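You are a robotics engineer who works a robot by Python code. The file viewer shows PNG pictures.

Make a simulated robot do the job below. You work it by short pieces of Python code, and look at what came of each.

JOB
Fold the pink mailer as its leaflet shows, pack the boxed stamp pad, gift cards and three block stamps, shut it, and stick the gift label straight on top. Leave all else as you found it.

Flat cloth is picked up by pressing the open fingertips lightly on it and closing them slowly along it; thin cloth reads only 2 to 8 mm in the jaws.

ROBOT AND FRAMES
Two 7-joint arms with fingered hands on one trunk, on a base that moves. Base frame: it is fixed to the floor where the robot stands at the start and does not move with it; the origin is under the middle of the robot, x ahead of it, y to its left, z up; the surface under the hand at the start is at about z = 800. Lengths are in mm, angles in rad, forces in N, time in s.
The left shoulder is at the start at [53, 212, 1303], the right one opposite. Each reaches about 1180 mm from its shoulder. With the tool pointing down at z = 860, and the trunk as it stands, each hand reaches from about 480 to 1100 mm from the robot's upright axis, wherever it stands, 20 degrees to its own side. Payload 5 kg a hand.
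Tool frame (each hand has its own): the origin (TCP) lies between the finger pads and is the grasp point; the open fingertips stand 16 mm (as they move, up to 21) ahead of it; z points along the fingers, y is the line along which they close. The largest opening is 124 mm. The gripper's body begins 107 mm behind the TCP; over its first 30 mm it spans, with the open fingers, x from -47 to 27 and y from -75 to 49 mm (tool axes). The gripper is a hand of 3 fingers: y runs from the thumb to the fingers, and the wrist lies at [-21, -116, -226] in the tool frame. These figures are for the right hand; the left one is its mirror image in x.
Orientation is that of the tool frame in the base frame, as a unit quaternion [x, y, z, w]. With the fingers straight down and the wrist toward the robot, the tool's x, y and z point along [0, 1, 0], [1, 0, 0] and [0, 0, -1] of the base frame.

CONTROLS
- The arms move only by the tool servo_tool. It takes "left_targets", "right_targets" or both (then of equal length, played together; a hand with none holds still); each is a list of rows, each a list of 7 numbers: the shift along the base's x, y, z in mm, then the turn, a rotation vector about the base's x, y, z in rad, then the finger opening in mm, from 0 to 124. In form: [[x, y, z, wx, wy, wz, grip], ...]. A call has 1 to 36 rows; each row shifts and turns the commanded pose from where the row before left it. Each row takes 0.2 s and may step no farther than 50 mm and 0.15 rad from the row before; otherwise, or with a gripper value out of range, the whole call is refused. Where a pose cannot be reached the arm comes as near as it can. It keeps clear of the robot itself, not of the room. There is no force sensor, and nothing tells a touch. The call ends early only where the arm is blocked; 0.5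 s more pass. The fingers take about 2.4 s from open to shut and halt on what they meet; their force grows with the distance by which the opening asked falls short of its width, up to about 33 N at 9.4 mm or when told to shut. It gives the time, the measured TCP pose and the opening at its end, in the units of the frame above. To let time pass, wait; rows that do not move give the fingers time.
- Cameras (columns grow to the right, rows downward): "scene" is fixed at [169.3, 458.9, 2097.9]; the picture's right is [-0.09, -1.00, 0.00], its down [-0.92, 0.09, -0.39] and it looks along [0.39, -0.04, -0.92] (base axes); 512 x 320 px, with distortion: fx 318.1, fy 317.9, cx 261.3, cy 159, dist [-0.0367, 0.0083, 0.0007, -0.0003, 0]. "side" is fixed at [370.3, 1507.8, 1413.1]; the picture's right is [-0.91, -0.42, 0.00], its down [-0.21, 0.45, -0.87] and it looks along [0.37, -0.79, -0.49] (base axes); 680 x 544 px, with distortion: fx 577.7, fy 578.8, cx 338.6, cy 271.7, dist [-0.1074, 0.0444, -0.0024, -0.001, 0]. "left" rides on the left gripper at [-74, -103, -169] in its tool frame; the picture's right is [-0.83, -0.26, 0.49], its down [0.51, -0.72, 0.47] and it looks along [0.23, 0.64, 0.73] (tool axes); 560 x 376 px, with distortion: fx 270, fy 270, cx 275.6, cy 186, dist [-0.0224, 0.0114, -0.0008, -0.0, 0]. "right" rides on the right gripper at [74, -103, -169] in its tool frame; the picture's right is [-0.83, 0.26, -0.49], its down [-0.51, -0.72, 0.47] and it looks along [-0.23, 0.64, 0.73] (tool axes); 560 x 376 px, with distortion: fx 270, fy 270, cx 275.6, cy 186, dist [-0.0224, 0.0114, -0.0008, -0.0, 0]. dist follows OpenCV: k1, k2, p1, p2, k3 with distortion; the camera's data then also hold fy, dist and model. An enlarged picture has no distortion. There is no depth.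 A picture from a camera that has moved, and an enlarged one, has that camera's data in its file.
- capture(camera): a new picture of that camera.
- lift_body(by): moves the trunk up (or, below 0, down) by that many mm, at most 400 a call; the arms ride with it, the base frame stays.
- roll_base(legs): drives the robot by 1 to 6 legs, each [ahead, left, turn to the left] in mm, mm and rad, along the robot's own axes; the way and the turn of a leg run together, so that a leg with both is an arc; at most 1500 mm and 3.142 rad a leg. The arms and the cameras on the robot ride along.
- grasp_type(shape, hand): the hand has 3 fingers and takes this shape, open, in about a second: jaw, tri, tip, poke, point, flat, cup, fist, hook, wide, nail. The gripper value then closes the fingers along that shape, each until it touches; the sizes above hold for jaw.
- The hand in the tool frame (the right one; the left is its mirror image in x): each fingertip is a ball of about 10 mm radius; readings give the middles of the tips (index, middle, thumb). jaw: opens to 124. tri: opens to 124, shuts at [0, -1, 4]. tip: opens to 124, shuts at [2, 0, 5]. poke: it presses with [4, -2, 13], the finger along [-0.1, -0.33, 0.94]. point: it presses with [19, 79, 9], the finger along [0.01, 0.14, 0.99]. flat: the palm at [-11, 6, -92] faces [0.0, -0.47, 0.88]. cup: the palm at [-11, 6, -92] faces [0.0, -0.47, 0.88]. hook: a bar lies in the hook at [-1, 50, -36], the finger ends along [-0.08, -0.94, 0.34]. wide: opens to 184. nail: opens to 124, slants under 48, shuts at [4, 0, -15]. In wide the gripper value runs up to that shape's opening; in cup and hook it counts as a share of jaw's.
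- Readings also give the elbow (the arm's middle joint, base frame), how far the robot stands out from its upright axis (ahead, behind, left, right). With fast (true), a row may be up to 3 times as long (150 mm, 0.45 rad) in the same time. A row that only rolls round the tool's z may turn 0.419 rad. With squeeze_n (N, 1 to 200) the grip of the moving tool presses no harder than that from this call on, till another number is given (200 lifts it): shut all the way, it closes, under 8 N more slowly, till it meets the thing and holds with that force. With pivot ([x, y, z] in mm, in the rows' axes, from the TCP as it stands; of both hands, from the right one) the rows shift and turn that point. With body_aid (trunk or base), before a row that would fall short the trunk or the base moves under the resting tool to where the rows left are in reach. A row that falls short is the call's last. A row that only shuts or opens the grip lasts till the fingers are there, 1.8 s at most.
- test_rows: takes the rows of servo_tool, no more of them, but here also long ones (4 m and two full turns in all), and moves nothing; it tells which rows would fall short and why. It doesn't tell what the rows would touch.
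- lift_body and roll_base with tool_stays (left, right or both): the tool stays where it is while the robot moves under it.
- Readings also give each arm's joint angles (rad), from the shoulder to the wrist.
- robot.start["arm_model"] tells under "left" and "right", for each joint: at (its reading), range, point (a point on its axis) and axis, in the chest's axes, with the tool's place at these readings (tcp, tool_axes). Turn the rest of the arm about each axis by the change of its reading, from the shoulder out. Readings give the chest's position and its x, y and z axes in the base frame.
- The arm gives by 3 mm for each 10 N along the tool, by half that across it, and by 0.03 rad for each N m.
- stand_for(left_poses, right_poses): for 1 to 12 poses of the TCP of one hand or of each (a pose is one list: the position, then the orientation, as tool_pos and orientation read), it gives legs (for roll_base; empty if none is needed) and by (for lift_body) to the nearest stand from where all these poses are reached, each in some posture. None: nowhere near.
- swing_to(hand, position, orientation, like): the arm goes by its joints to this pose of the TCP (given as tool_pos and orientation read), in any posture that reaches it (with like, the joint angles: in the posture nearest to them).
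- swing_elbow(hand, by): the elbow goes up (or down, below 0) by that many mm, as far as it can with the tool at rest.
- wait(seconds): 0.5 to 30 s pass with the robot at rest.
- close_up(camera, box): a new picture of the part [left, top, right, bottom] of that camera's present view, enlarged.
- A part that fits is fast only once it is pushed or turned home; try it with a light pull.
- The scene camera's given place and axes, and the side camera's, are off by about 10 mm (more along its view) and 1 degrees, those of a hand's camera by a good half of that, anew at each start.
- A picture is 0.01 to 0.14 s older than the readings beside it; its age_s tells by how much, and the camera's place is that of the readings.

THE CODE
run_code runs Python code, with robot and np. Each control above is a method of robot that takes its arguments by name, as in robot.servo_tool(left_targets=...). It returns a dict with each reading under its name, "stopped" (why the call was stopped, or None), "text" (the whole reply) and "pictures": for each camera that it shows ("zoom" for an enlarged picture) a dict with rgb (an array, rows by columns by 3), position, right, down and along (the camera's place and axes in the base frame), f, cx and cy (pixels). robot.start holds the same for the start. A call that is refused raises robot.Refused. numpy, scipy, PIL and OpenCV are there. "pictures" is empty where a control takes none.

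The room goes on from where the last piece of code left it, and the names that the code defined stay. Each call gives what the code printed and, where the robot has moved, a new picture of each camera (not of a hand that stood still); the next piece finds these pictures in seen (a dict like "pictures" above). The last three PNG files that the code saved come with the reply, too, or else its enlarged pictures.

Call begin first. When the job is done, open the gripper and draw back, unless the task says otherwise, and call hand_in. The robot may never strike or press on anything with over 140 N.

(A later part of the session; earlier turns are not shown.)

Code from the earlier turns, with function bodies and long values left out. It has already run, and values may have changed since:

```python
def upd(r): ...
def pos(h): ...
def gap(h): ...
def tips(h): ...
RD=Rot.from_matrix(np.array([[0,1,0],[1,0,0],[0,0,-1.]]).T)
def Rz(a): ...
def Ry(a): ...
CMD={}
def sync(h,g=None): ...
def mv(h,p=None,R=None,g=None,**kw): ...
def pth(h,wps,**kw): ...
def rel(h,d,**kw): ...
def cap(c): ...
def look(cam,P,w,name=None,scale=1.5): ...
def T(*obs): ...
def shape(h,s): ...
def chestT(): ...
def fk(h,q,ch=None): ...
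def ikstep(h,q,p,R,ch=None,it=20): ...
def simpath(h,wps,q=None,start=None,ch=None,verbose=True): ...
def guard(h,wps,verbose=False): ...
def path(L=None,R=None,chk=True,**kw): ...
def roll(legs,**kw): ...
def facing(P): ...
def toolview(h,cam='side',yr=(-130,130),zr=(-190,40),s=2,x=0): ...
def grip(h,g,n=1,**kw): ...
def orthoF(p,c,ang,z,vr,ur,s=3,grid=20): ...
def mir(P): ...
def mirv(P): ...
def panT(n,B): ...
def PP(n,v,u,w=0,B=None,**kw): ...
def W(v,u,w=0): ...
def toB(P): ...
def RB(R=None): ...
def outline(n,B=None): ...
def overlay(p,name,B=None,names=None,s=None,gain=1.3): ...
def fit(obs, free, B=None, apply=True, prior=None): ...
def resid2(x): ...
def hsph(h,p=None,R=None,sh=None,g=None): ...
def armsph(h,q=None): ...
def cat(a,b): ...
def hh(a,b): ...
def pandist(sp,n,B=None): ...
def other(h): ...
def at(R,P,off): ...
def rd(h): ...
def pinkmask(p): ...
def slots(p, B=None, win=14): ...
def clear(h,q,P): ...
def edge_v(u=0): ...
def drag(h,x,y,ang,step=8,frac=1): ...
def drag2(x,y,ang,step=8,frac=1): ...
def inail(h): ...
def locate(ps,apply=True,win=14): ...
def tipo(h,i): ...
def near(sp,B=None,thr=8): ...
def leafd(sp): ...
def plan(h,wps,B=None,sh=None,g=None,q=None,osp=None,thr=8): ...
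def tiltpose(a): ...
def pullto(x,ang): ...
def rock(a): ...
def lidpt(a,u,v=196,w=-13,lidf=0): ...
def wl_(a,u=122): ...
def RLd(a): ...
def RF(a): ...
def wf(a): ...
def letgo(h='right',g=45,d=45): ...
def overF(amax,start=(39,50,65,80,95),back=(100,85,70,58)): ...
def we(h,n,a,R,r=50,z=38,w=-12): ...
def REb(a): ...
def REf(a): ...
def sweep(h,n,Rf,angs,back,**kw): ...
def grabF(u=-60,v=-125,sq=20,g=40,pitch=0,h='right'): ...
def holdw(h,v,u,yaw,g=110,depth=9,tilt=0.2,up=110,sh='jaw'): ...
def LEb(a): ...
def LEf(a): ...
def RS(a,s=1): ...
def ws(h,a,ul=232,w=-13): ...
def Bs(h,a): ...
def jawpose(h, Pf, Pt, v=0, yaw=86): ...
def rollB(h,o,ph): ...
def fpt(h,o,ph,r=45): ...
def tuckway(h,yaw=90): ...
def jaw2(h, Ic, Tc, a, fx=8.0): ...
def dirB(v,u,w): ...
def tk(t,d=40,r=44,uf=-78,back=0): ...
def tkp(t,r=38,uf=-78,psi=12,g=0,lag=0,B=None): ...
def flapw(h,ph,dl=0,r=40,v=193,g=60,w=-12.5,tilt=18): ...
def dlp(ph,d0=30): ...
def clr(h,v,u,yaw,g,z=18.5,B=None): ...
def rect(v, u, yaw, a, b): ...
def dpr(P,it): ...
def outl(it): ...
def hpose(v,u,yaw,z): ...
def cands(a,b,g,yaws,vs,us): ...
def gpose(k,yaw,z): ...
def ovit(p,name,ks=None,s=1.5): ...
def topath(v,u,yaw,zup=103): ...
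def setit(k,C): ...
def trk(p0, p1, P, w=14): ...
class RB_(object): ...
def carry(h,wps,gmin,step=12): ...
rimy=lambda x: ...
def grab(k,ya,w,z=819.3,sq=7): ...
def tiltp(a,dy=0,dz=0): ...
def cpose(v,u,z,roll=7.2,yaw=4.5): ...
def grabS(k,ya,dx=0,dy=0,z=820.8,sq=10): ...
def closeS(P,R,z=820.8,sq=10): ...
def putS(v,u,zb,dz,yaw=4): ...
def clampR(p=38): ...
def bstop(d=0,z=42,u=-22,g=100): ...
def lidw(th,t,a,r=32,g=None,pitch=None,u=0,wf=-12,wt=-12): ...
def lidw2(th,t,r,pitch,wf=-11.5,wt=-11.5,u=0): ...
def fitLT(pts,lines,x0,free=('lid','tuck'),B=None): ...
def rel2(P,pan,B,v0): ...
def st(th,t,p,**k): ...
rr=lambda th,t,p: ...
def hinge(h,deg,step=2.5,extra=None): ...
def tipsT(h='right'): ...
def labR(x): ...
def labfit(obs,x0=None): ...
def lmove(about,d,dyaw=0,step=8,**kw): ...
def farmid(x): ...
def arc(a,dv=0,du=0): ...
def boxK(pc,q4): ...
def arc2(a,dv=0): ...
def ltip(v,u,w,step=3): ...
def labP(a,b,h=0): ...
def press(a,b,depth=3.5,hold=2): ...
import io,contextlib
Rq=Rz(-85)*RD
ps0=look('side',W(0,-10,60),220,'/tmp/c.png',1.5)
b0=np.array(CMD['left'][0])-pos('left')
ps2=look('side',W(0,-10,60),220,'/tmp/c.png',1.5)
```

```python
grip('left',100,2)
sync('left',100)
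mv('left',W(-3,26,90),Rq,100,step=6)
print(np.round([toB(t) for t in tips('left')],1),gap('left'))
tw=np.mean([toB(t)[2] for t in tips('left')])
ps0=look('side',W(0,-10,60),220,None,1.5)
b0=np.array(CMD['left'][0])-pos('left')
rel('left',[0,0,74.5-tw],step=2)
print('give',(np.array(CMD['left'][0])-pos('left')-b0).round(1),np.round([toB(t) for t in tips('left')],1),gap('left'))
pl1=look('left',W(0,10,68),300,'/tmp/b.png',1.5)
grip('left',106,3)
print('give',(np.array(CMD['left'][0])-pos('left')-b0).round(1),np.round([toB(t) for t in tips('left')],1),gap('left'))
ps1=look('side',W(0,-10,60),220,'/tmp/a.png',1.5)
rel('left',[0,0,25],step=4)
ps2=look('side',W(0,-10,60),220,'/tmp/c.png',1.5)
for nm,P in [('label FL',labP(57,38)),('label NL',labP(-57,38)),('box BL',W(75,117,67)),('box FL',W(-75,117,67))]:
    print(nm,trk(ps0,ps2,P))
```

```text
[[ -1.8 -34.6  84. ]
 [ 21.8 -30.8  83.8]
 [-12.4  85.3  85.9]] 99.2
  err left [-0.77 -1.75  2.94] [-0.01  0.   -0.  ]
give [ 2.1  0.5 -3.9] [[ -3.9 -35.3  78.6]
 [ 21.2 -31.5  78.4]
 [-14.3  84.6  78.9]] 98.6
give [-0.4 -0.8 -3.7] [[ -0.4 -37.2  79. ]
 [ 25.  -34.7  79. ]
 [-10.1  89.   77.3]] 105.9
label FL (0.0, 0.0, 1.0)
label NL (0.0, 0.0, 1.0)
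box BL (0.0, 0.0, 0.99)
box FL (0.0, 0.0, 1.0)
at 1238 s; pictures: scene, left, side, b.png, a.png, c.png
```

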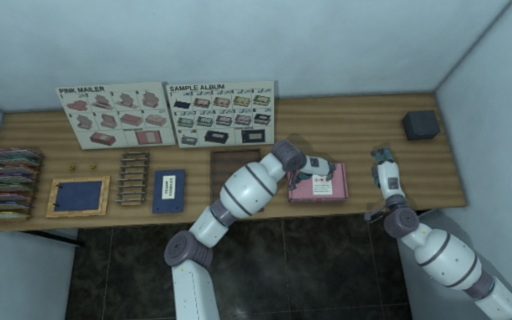

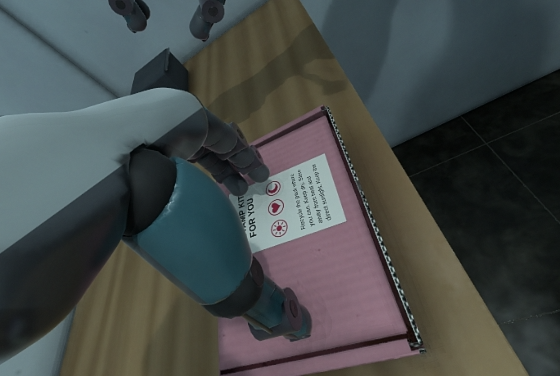

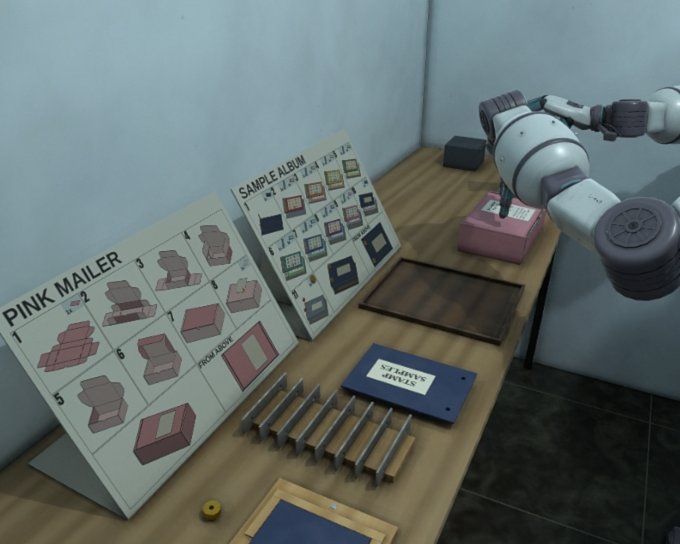

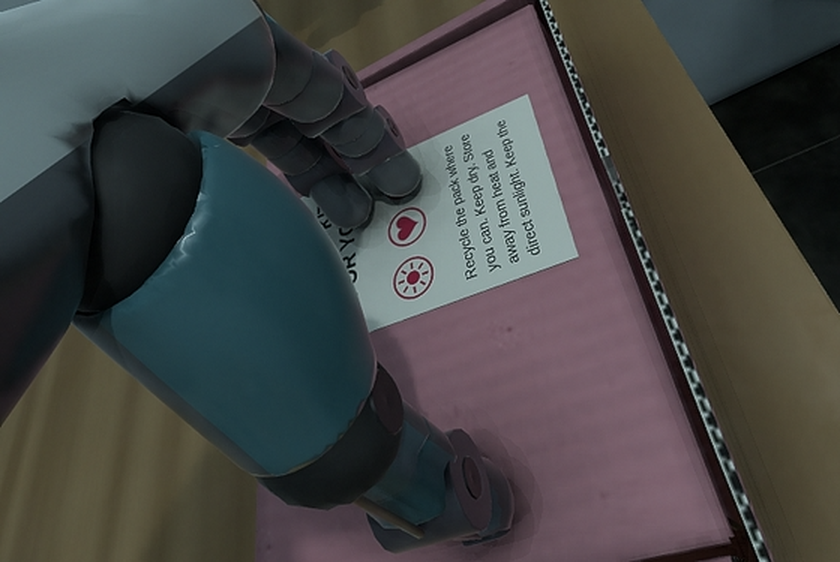

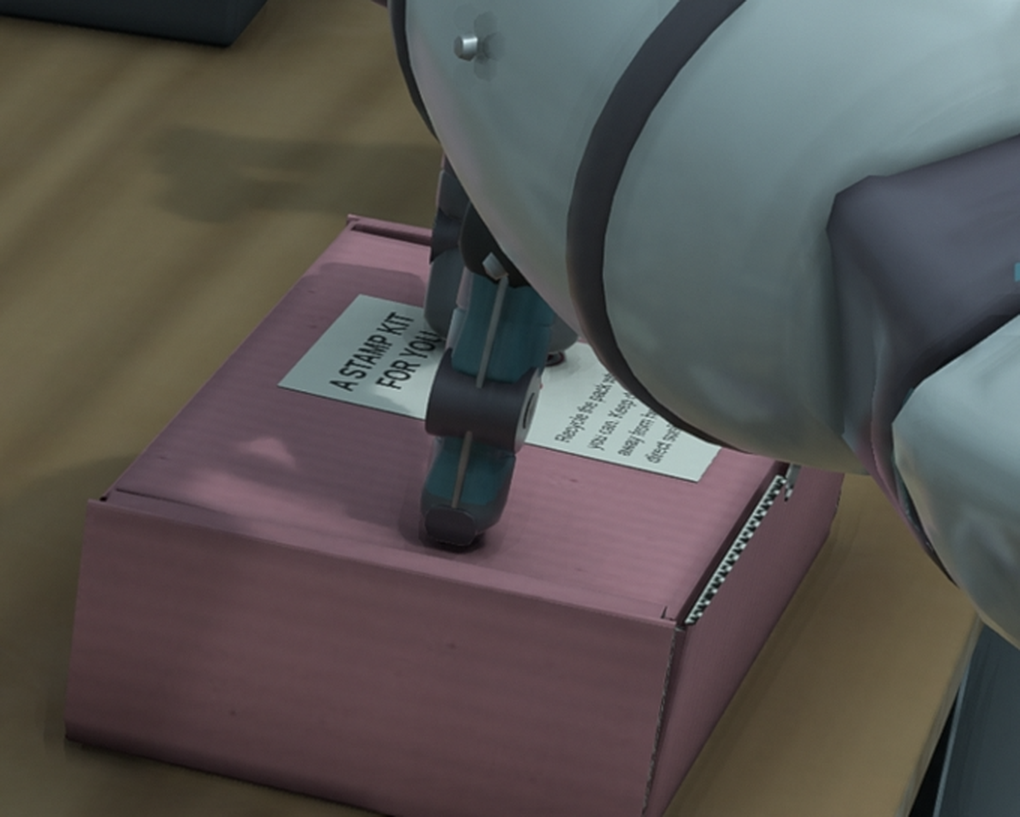

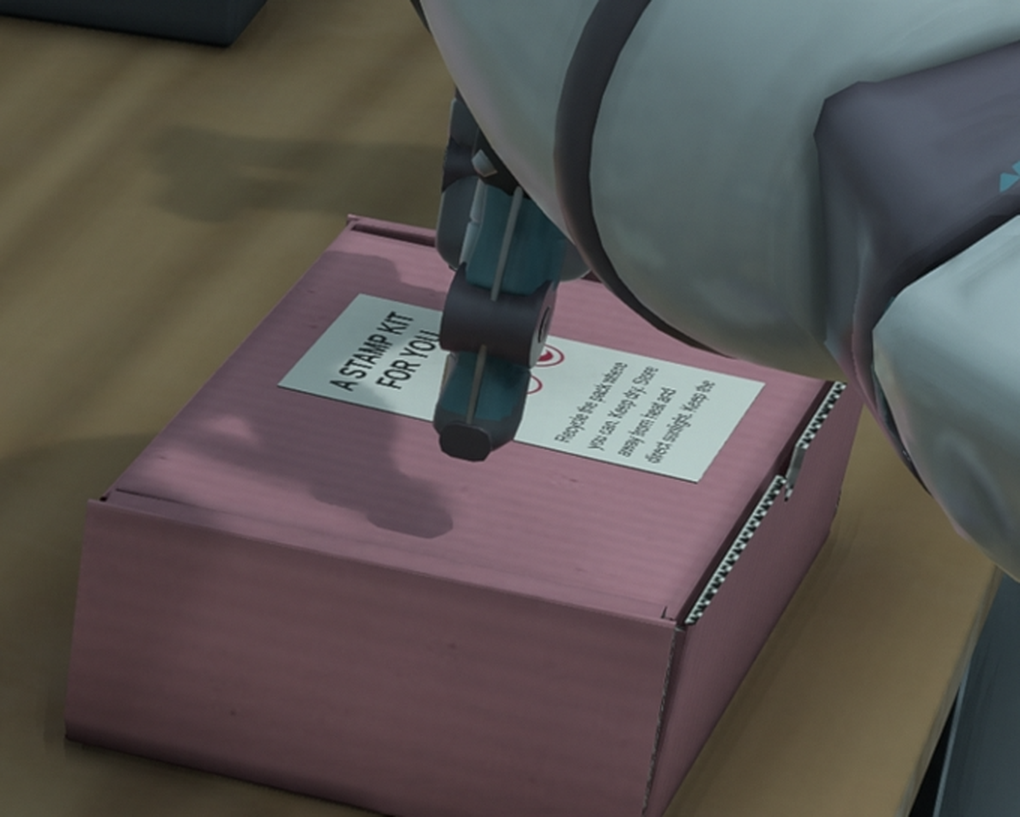

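```python
wl=[([540,230,990],Rq,110),([480,420,1030],Rz(-50)*RD,120),([385,618,1030],Rz(-30)*RD,124)]
plan('left',wl)
pth('left',wl,step=30)
wr=[([545,-20,1010],Rz(-4)*Ry(-45)*RD,124)]
plan('right',wr)
pth('right',wr,step=20); grip('right',124,2,squeeze_n=200)
upd(robot.wait(seconds=5))
print(pos('left'),gap('left'),pos('right'),gap('right'))
pc=look('scene',W(0,0,66),300,'/tmp/a.png',1.8)
ps=look('side',W(0,0,50),260,'/tmp/b.png',1.5)
from PIL import Image
a=robot.start['pictures']['scene']['rgb']; b=cap('scene')['rgb']
Image.fromarray(np.vstack([a[60:250],b[60:250]])).resize((1280,950),Image.LANCZOS).save('/tmp/c.png')
```

```text
0 [540 230 990] q [ 1.6  1.3 -1.3 -0.5]     {}
1 [ 480  420 1030] q [ 2.1  1.1 -1.3  0.2]     {}
2 [ 385  618 1030] q [ 2.3  1.2 -1.1  0.4]     {}
  err left [-1.6 -0.6  2. ] [-0.01  0.   -0.  ]
0 [ 545  -20 1010] q [ 2.2 -0.3 -0.8  1.5]  wall 24   {}
[ 383.2  617.5 1032.1] 123.1 [ 547.2  -21.5 1009.5] 118.6
at 1249 s; pictures: scene, right, left, side, a.png, b.png, c.png
```

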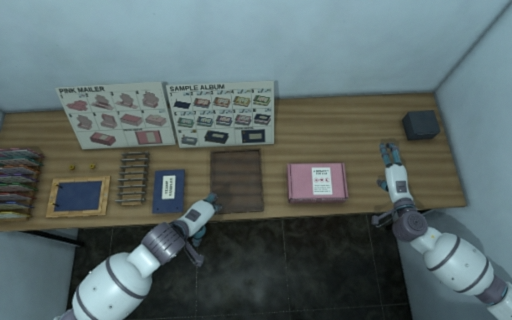

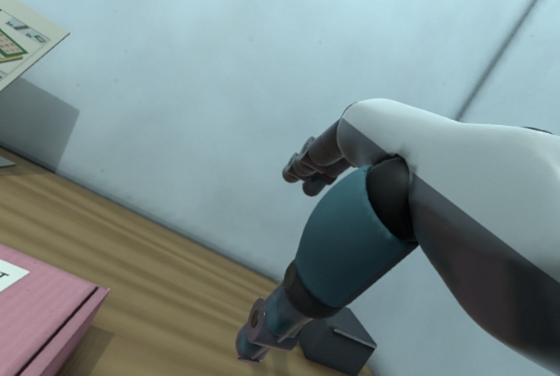

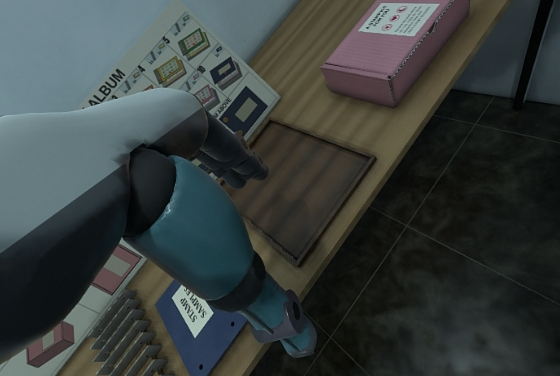

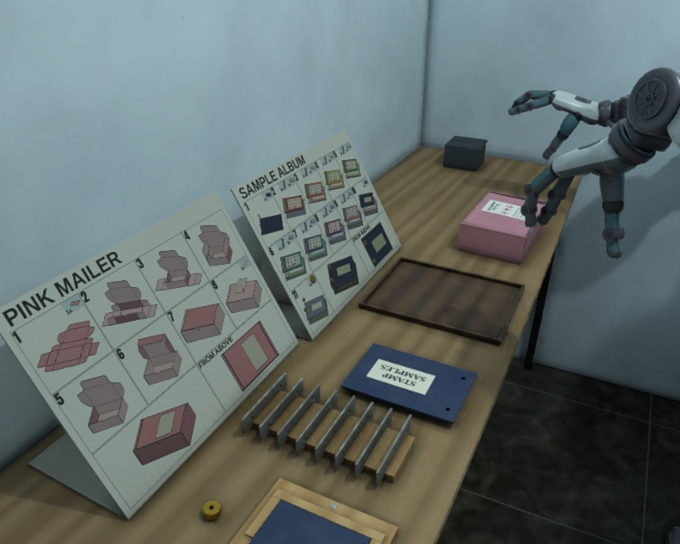

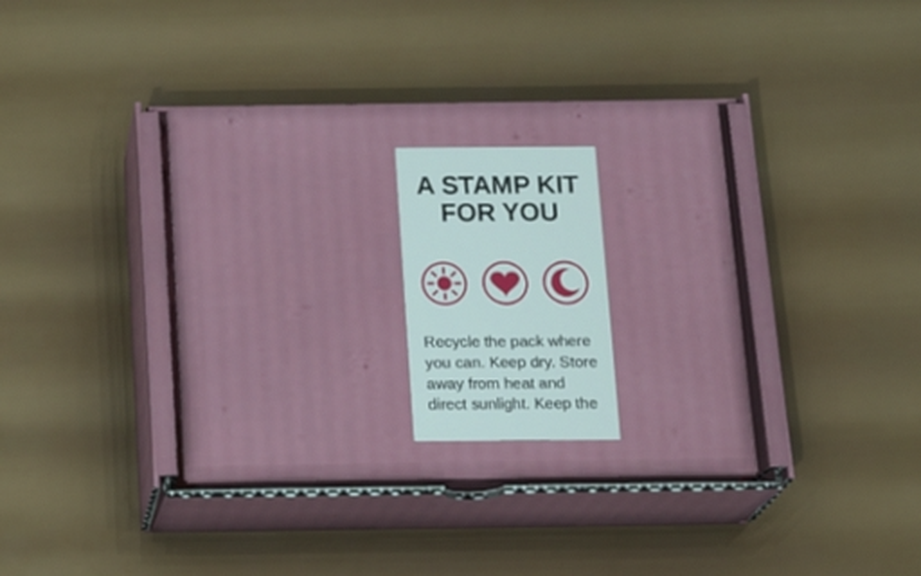

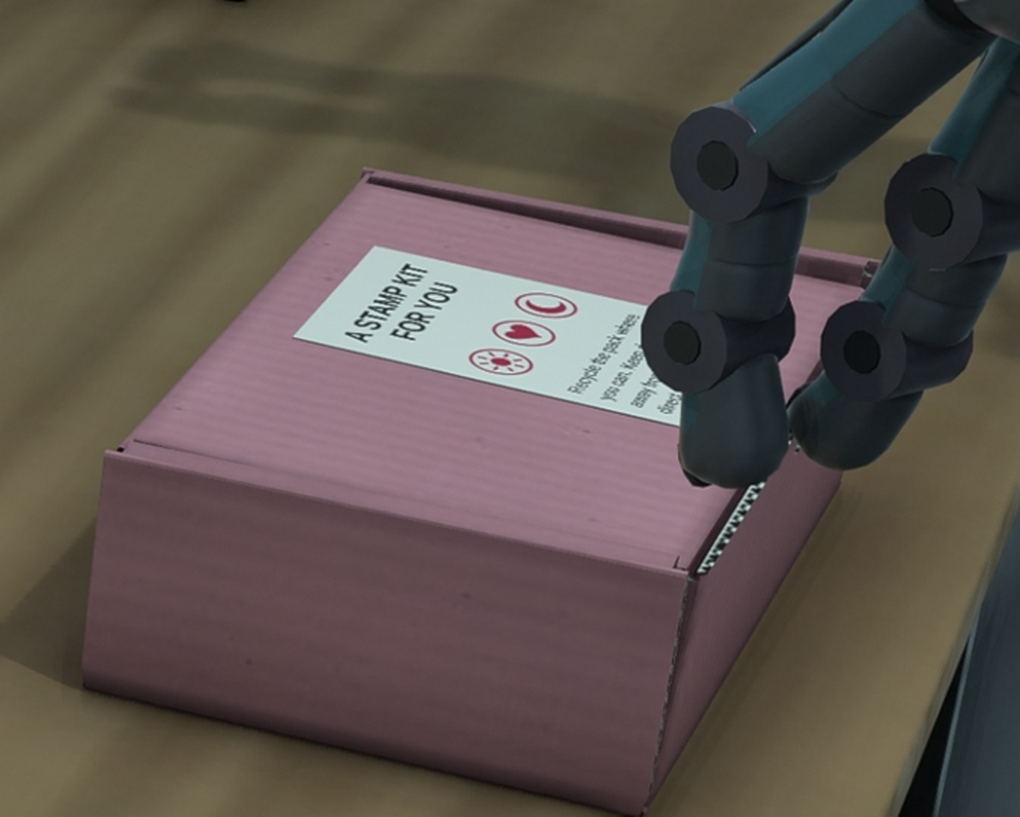

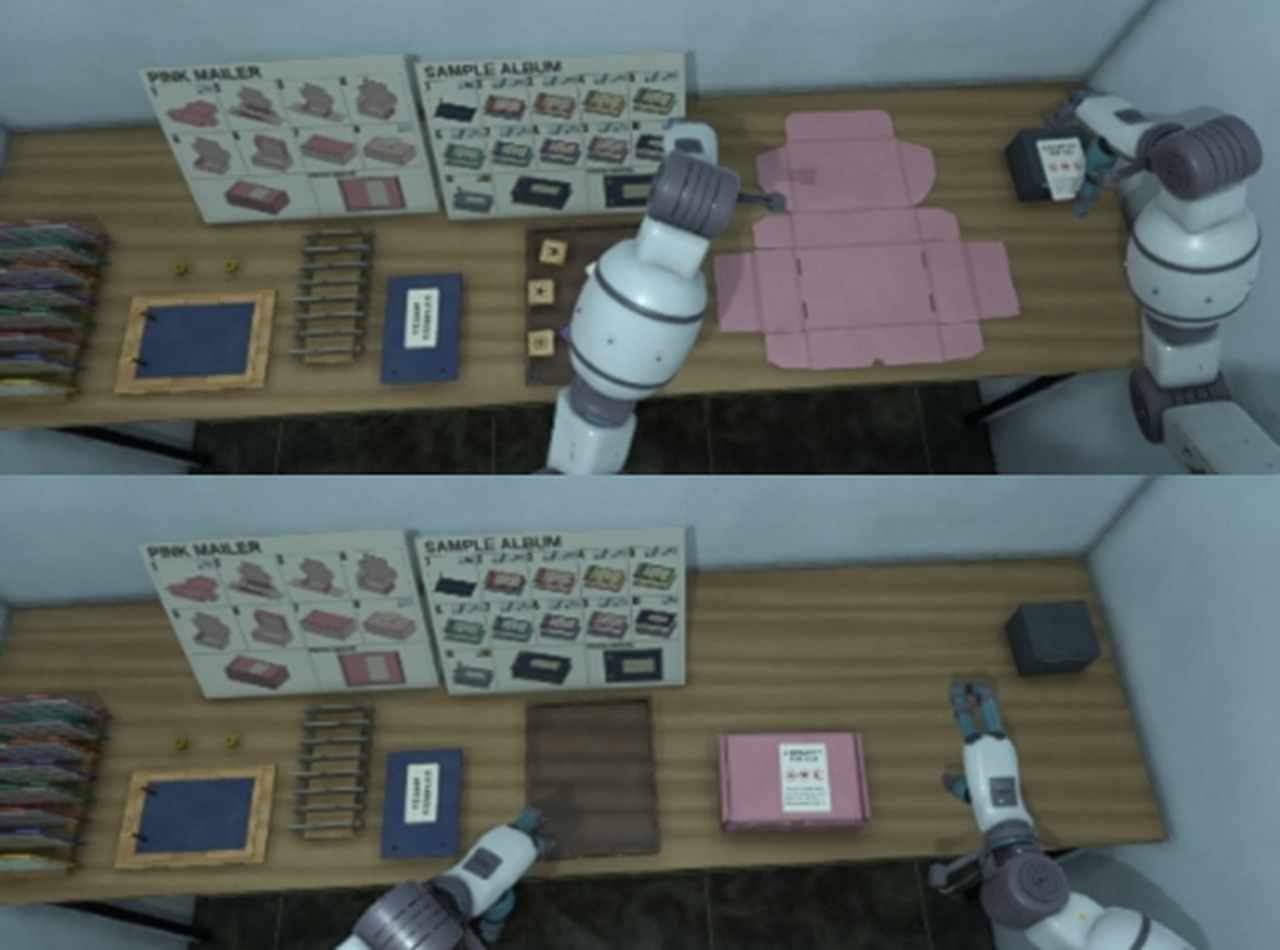

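Request:
hand_in()

```text
Handed in.
```

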